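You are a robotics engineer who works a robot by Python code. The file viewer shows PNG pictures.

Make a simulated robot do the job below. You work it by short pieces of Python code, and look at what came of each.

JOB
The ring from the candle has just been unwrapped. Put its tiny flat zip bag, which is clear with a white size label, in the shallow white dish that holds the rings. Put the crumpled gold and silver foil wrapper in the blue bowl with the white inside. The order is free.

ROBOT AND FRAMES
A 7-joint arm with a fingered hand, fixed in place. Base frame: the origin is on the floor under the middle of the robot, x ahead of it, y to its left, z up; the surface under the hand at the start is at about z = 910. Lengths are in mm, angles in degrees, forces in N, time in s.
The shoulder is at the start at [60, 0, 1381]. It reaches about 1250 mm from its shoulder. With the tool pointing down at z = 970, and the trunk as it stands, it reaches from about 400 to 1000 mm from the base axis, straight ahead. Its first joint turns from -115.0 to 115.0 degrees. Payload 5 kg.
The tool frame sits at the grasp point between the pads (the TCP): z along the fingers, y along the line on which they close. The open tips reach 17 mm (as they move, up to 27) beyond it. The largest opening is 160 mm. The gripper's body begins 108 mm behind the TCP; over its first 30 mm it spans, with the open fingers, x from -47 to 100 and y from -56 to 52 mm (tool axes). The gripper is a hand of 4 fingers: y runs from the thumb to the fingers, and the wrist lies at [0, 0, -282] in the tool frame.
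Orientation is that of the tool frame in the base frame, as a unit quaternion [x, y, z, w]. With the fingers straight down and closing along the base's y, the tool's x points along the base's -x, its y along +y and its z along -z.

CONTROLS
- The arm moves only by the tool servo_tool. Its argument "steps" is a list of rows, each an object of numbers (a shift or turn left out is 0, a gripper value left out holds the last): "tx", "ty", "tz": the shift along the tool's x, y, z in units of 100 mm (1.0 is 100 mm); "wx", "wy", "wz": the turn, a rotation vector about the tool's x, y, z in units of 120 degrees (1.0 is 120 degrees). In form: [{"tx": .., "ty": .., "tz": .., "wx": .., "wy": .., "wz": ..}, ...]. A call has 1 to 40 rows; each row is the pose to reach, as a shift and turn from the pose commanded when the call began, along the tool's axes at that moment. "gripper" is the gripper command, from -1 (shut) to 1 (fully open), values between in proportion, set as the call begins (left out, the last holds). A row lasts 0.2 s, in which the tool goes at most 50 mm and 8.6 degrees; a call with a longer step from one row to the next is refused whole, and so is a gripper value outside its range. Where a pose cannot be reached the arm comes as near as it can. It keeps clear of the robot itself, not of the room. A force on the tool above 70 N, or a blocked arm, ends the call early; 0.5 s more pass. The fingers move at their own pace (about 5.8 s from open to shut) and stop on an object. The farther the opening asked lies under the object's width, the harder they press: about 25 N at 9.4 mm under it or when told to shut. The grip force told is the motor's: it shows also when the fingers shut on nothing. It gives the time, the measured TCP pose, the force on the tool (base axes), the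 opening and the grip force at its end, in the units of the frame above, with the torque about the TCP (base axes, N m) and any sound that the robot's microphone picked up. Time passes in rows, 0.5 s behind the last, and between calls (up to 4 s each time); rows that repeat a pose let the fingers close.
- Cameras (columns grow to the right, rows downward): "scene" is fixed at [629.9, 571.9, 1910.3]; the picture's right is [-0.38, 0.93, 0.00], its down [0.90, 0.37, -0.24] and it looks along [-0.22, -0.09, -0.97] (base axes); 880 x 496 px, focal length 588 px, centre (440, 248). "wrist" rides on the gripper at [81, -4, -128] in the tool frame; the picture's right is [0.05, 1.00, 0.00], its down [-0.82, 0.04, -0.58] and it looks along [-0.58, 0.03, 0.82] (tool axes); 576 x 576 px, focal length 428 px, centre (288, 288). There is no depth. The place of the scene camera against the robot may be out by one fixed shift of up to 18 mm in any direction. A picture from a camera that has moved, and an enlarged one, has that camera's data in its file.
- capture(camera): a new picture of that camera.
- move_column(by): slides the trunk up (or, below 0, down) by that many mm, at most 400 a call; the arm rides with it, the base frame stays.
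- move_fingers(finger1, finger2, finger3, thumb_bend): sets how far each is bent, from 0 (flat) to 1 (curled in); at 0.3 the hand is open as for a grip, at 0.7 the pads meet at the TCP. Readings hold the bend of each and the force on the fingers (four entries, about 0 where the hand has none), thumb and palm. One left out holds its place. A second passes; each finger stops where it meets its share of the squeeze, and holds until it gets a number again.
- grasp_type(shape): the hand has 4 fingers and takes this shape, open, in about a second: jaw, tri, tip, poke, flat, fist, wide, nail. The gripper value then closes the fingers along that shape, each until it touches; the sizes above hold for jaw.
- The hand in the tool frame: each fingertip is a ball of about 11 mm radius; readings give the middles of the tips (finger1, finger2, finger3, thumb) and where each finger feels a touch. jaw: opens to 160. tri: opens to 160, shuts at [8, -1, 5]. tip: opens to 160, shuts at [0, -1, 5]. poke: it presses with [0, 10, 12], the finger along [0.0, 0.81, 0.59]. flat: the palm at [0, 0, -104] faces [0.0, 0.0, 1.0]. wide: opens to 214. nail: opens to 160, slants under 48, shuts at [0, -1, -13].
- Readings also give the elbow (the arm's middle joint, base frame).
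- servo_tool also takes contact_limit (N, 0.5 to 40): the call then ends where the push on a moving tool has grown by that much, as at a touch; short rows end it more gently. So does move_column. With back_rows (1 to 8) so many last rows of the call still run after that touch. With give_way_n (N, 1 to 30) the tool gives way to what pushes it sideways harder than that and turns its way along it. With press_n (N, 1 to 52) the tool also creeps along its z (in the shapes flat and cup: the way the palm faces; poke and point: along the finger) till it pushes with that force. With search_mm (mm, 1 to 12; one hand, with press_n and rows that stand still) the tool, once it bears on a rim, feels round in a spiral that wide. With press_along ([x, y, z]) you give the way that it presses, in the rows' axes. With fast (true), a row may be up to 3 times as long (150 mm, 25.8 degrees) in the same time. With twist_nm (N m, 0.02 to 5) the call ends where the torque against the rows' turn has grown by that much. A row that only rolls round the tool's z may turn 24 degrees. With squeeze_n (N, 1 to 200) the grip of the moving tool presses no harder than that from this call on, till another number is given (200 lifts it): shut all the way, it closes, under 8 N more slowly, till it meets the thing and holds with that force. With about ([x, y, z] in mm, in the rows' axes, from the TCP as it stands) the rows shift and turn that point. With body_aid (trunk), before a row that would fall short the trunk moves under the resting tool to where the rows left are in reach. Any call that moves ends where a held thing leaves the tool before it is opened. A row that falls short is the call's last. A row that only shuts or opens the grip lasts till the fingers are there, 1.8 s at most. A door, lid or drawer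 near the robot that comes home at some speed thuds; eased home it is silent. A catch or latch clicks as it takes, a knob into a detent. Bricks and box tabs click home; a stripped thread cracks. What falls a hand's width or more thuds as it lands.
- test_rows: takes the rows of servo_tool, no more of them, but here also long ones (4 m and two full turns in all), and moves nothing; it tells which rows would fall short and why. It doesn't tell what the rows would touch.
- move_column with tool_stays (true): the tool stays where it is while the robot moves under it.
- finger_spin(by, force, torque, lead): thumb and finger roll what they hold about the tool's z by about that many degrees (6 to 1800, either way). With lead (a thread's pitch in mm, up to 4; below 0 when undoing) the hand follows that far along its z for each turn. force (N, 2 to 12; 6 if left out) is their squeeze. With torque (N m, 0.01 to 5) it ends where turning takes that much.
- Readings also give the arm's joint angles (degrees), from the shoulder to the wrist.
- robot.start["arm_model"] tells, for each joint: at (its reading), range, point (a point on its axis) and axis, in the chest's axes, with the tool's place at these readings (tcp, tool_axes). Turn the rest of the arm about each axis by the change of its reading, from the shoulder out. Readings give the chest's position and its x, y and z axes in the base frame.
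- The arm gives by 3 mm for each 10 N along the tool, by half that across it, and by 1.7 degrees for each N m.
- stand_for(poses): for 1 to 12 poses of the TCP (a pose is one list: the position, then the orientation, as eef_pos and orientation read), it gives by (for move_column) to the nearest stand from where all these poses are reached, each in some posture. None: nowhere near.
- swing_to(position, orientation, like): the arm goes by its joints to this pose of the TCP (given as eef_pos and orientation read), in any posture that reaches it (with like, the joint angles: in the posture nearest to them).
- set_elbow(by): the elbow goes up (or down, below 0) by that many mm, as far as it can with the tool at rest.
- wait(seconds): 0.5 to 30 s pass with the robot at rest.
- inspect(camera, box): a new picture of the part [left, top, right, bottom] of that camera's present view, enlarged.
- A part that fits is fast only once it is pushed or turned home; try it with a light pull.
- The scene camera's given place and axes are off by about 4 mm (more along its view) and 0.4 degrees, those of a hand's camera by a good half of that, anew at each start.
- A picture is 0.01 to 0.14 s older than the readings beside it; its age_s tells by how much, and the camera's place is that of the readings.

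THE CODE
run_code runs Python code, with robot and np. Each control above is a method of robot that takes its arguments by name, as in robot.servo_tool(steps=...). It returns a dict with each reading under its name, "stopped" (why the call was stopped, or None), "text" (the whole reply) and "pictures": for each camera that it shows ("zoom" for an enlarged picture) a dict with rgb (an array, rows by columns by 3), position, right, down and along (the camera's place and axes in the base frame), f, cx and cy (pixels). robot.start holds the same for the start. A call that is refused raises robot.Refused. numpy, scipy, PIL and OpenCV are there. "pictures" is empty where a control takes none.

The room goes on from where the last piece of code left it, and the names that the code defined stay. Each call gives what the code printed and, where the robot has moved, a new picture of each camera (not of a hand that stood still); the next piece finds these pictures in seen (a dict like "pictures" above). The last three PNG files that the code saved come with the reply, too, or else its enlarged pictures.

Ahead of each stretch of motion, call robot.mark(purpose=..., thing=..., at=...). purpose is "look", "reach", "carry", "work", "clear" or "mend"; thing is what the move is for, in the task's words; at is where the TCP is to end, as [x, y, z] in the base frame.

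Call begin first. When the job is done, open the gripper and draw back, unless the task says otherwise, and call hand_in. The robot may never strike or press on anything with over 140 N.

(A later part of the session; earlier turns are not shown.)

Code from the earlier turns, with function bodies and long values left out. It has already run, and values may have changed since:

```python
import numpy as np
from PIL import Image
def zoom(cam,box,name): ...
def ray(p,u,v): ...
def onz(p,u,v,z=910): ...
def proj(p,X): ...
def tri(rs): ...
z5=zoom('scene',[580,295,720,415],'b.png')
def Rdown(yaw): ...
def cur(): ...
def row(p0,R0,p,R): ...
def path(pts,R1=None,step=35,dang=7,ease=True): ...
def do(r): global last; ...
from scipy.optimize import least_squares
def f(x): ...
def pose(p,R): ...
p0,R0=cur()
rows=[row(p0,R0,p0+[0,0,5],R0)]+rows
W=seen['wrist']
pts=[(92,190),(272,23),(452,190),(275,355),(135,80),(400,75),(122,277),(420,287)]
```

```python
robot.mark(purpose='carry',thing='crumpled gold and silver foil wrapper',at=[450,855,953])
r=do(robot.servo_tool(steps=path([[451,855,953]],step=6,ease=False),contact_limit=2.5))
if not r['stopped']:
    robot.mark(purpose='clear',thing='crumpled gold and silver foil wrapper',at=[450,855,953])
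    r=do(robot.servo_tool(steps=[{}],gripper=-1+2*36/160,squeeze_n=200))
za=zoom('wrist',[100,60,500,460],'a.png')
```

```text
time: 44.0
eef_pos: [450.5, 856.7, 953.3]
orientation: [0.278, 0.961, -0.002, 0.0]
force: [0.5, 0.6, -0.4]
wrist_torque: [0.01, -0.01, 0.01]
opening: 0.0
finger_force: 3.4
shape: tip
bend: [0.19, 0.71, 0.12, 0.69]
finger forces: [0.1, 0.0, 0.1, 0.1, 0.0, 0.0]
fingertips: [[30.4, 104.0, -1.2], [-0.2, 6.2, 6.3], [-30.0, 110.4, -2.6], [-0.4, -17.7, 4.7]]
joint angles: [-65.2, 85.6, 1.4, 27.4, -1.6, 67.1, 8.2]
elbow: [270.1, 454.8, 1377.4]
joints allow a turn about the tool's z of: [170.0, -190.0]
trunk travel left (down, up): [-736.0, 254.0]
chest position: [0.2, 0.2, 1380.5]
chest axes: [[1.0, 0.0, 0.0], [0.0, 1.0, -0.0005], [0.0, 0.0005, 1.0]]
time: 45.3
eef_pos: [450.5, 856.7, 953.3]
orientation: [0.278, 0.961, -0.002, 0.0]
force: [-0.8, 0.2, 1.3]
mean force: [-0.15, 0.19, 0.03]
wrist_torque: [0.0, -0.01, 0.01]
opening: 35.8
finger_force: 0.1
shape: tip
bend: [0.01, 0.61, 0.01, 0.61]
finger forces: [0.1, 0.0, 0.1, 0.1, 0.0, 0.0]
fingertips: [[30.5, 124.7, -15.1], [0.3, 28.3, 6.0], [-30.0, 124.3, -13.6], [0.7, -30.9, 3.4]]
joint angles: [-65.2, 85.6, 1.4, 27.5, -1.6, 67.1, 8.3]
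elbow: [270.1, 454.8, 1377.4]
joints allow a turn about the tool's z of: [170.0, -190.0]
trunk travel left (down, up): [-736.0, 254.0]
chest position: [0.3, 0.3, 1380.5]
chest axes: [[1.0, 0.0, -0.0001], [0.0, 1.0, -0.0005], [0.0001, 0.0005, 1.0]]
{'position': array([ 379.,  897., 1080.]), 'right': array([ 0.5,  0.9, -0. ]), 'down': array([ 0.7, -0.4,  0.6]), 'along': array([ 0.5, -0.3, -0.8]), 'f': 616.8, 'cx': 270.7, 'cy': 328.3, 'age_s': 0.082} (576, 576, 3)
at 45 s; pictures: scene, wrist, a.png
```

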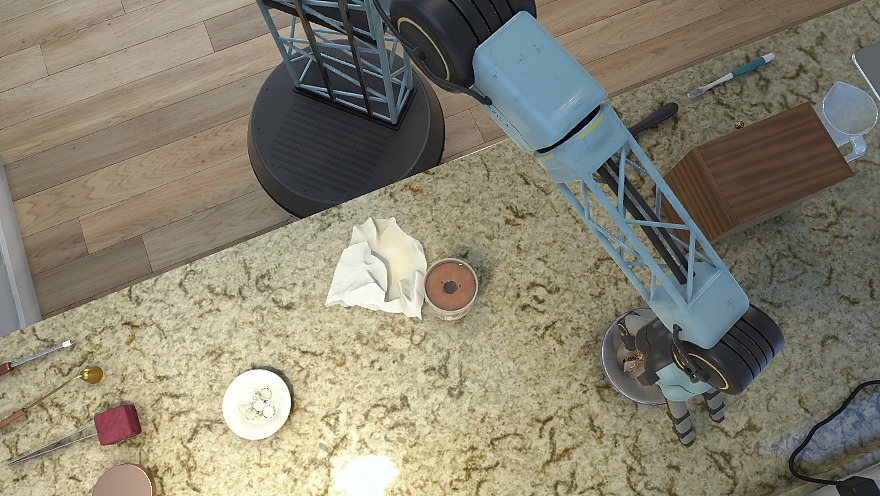

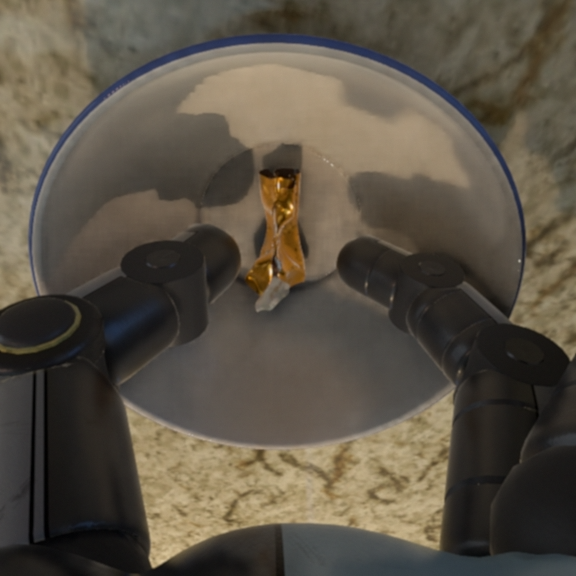

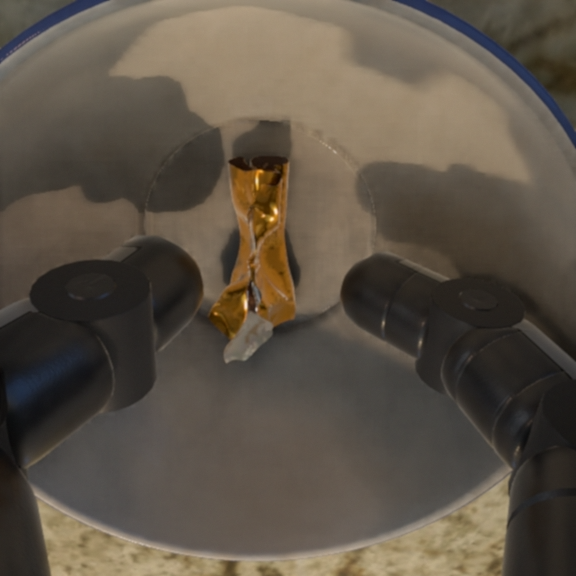

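```python
robot.mark(purpose='clear',thing='crumpled gold and silver foil wrapper',at=[350,690,1160])
last=robot.servo_tool(steps=path([[450.5,856.7,1030]],step=28))
r=do(robot.servo_tool(steps=path([[435,830,1110],[350,690,1160]],step=35),gripper=1))
zoom('scene',[200,335,330,450],'a.png')
zoom('scene',[580,295,720,415],'b.png')
a=robot.capture(camera='scene')['pictures']['scene']['rgb'].astype(int);b=robot.start['pictures']['scene']['rgb'].astype(int)
Image.fromarray(np.clip(abs(a-b)*3,0,255).astype('uint8')).save('c.png')
```

```text
time: 49.2
eef_pos: [351.2, 689.9, 1157.9]
orientation: [0.278, 0.961, 0.0, 0.0]
force: [0.1, 0.3, -0.3]
wrist_torque: [-0.03, 0.01, 0.02]
opening: 159.6
finger_force: 0.0
shape: tip
bend: [0.01, 0.3, 0.02, 0.3]
finger forces: [0.0, 0.0, 0.0, 0.0, 0.0, 0.0]
fingertips: [[30.5, 124.7, -15.1], [0.6, 90.5, 5.9], [-29.8, 122.6, -12.3], [0.3, -92.3, 4.0]]
joint angles: [-66.5, 43.6, 0.9, 87.9, -0.9, 48.6, 10.1]
elbow: [208.4, 348.9, 1715.7]
joints allow a turn about the tool's z of: [190.0, -220.0]
trunk travel left (down, up): [-736.0, 254.0]
chest position: [0.0, 1.1, 1380.3]
chest axes: [[1.0, 0.0, -0.0001], [0.0, 1.0, -0.0006], [0.0001, 0.0006, 1.0]]
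{'position': array([ 629.9,  571.9, 1910.3]), 'right': array([-0.4,  0.9,  0. ]), 'down': array([ 0.9,  0.4, -0.2]), 'along': array([-0.2, -0.1, -1. ]), 'f': 2537.7, 'cx': 1194.8, 'cy': -375.2, 'age_s': 0.086} (496, 880, 3)
{'position': array([ 629.9,  571.9, 1910.3]), 'right': array([-0.4,  0.9,  0. ]), 'down': array([ 0.9,  0.4, -0.2]), 'along': array([-0.2, -0.1, -1. ]), 'f': 2432.0, 'cx': -428.0, 'cy': -194.3, 'age_s': 0.086} (496, 880, 3)
at 49 s; pictures: scene, wrist, a.png, b.png, c.png
```

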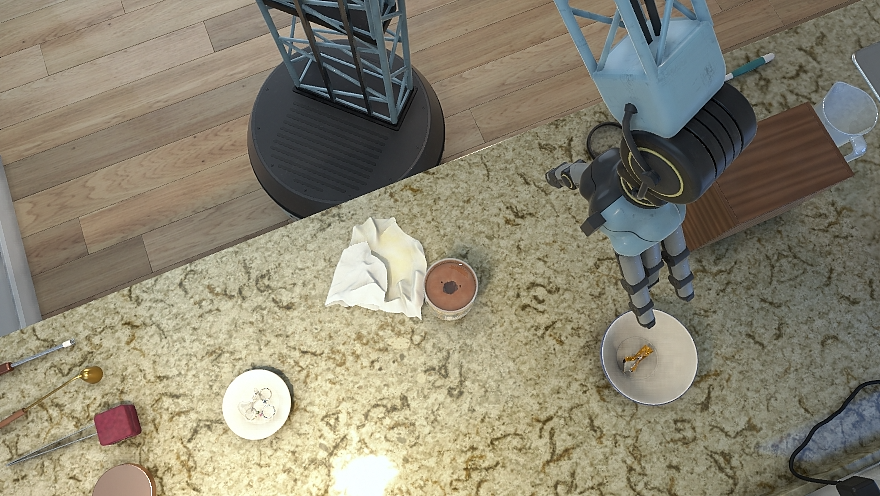

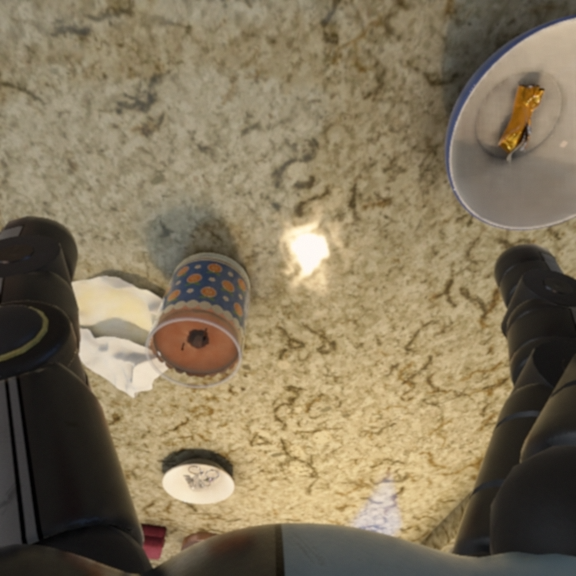

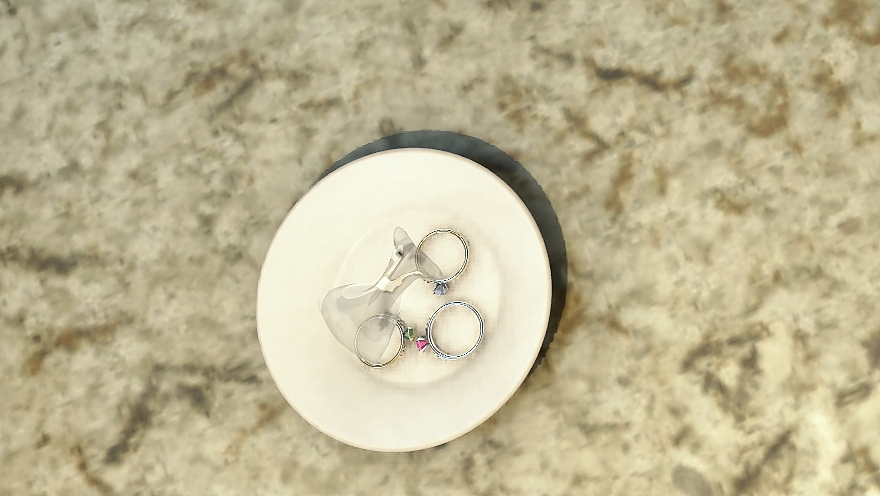

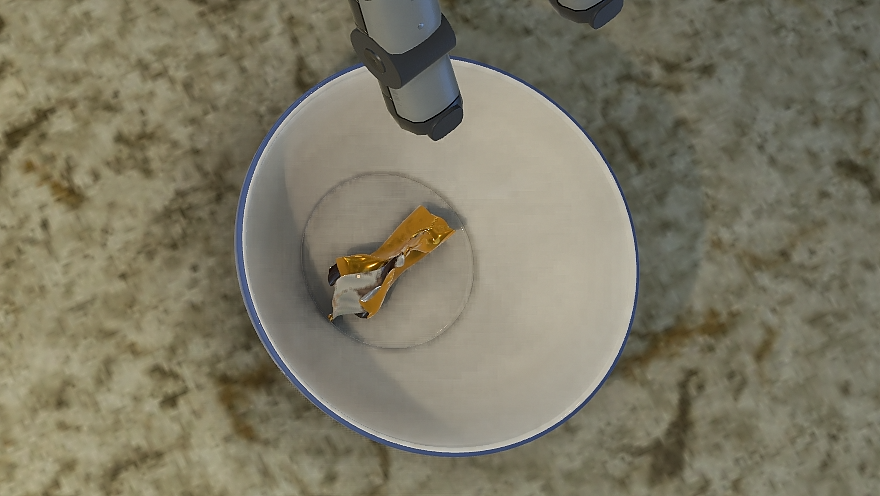

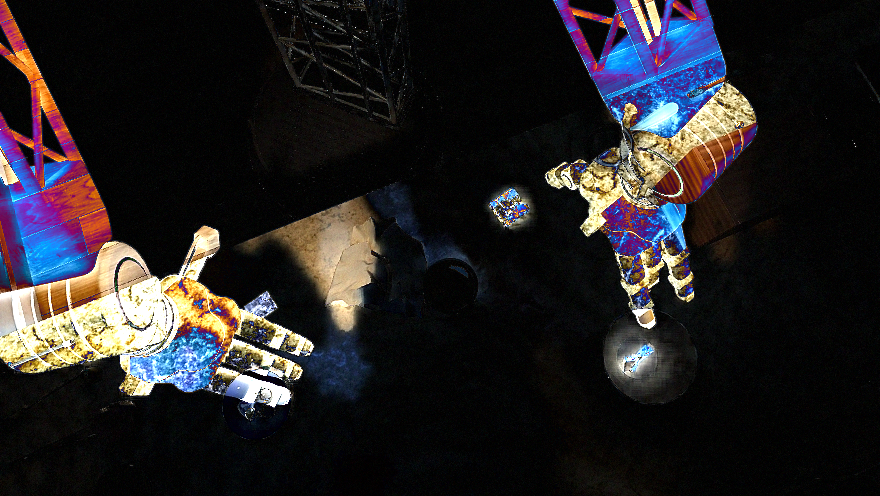

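Request:
hand_in()

```text
Handed in.
```

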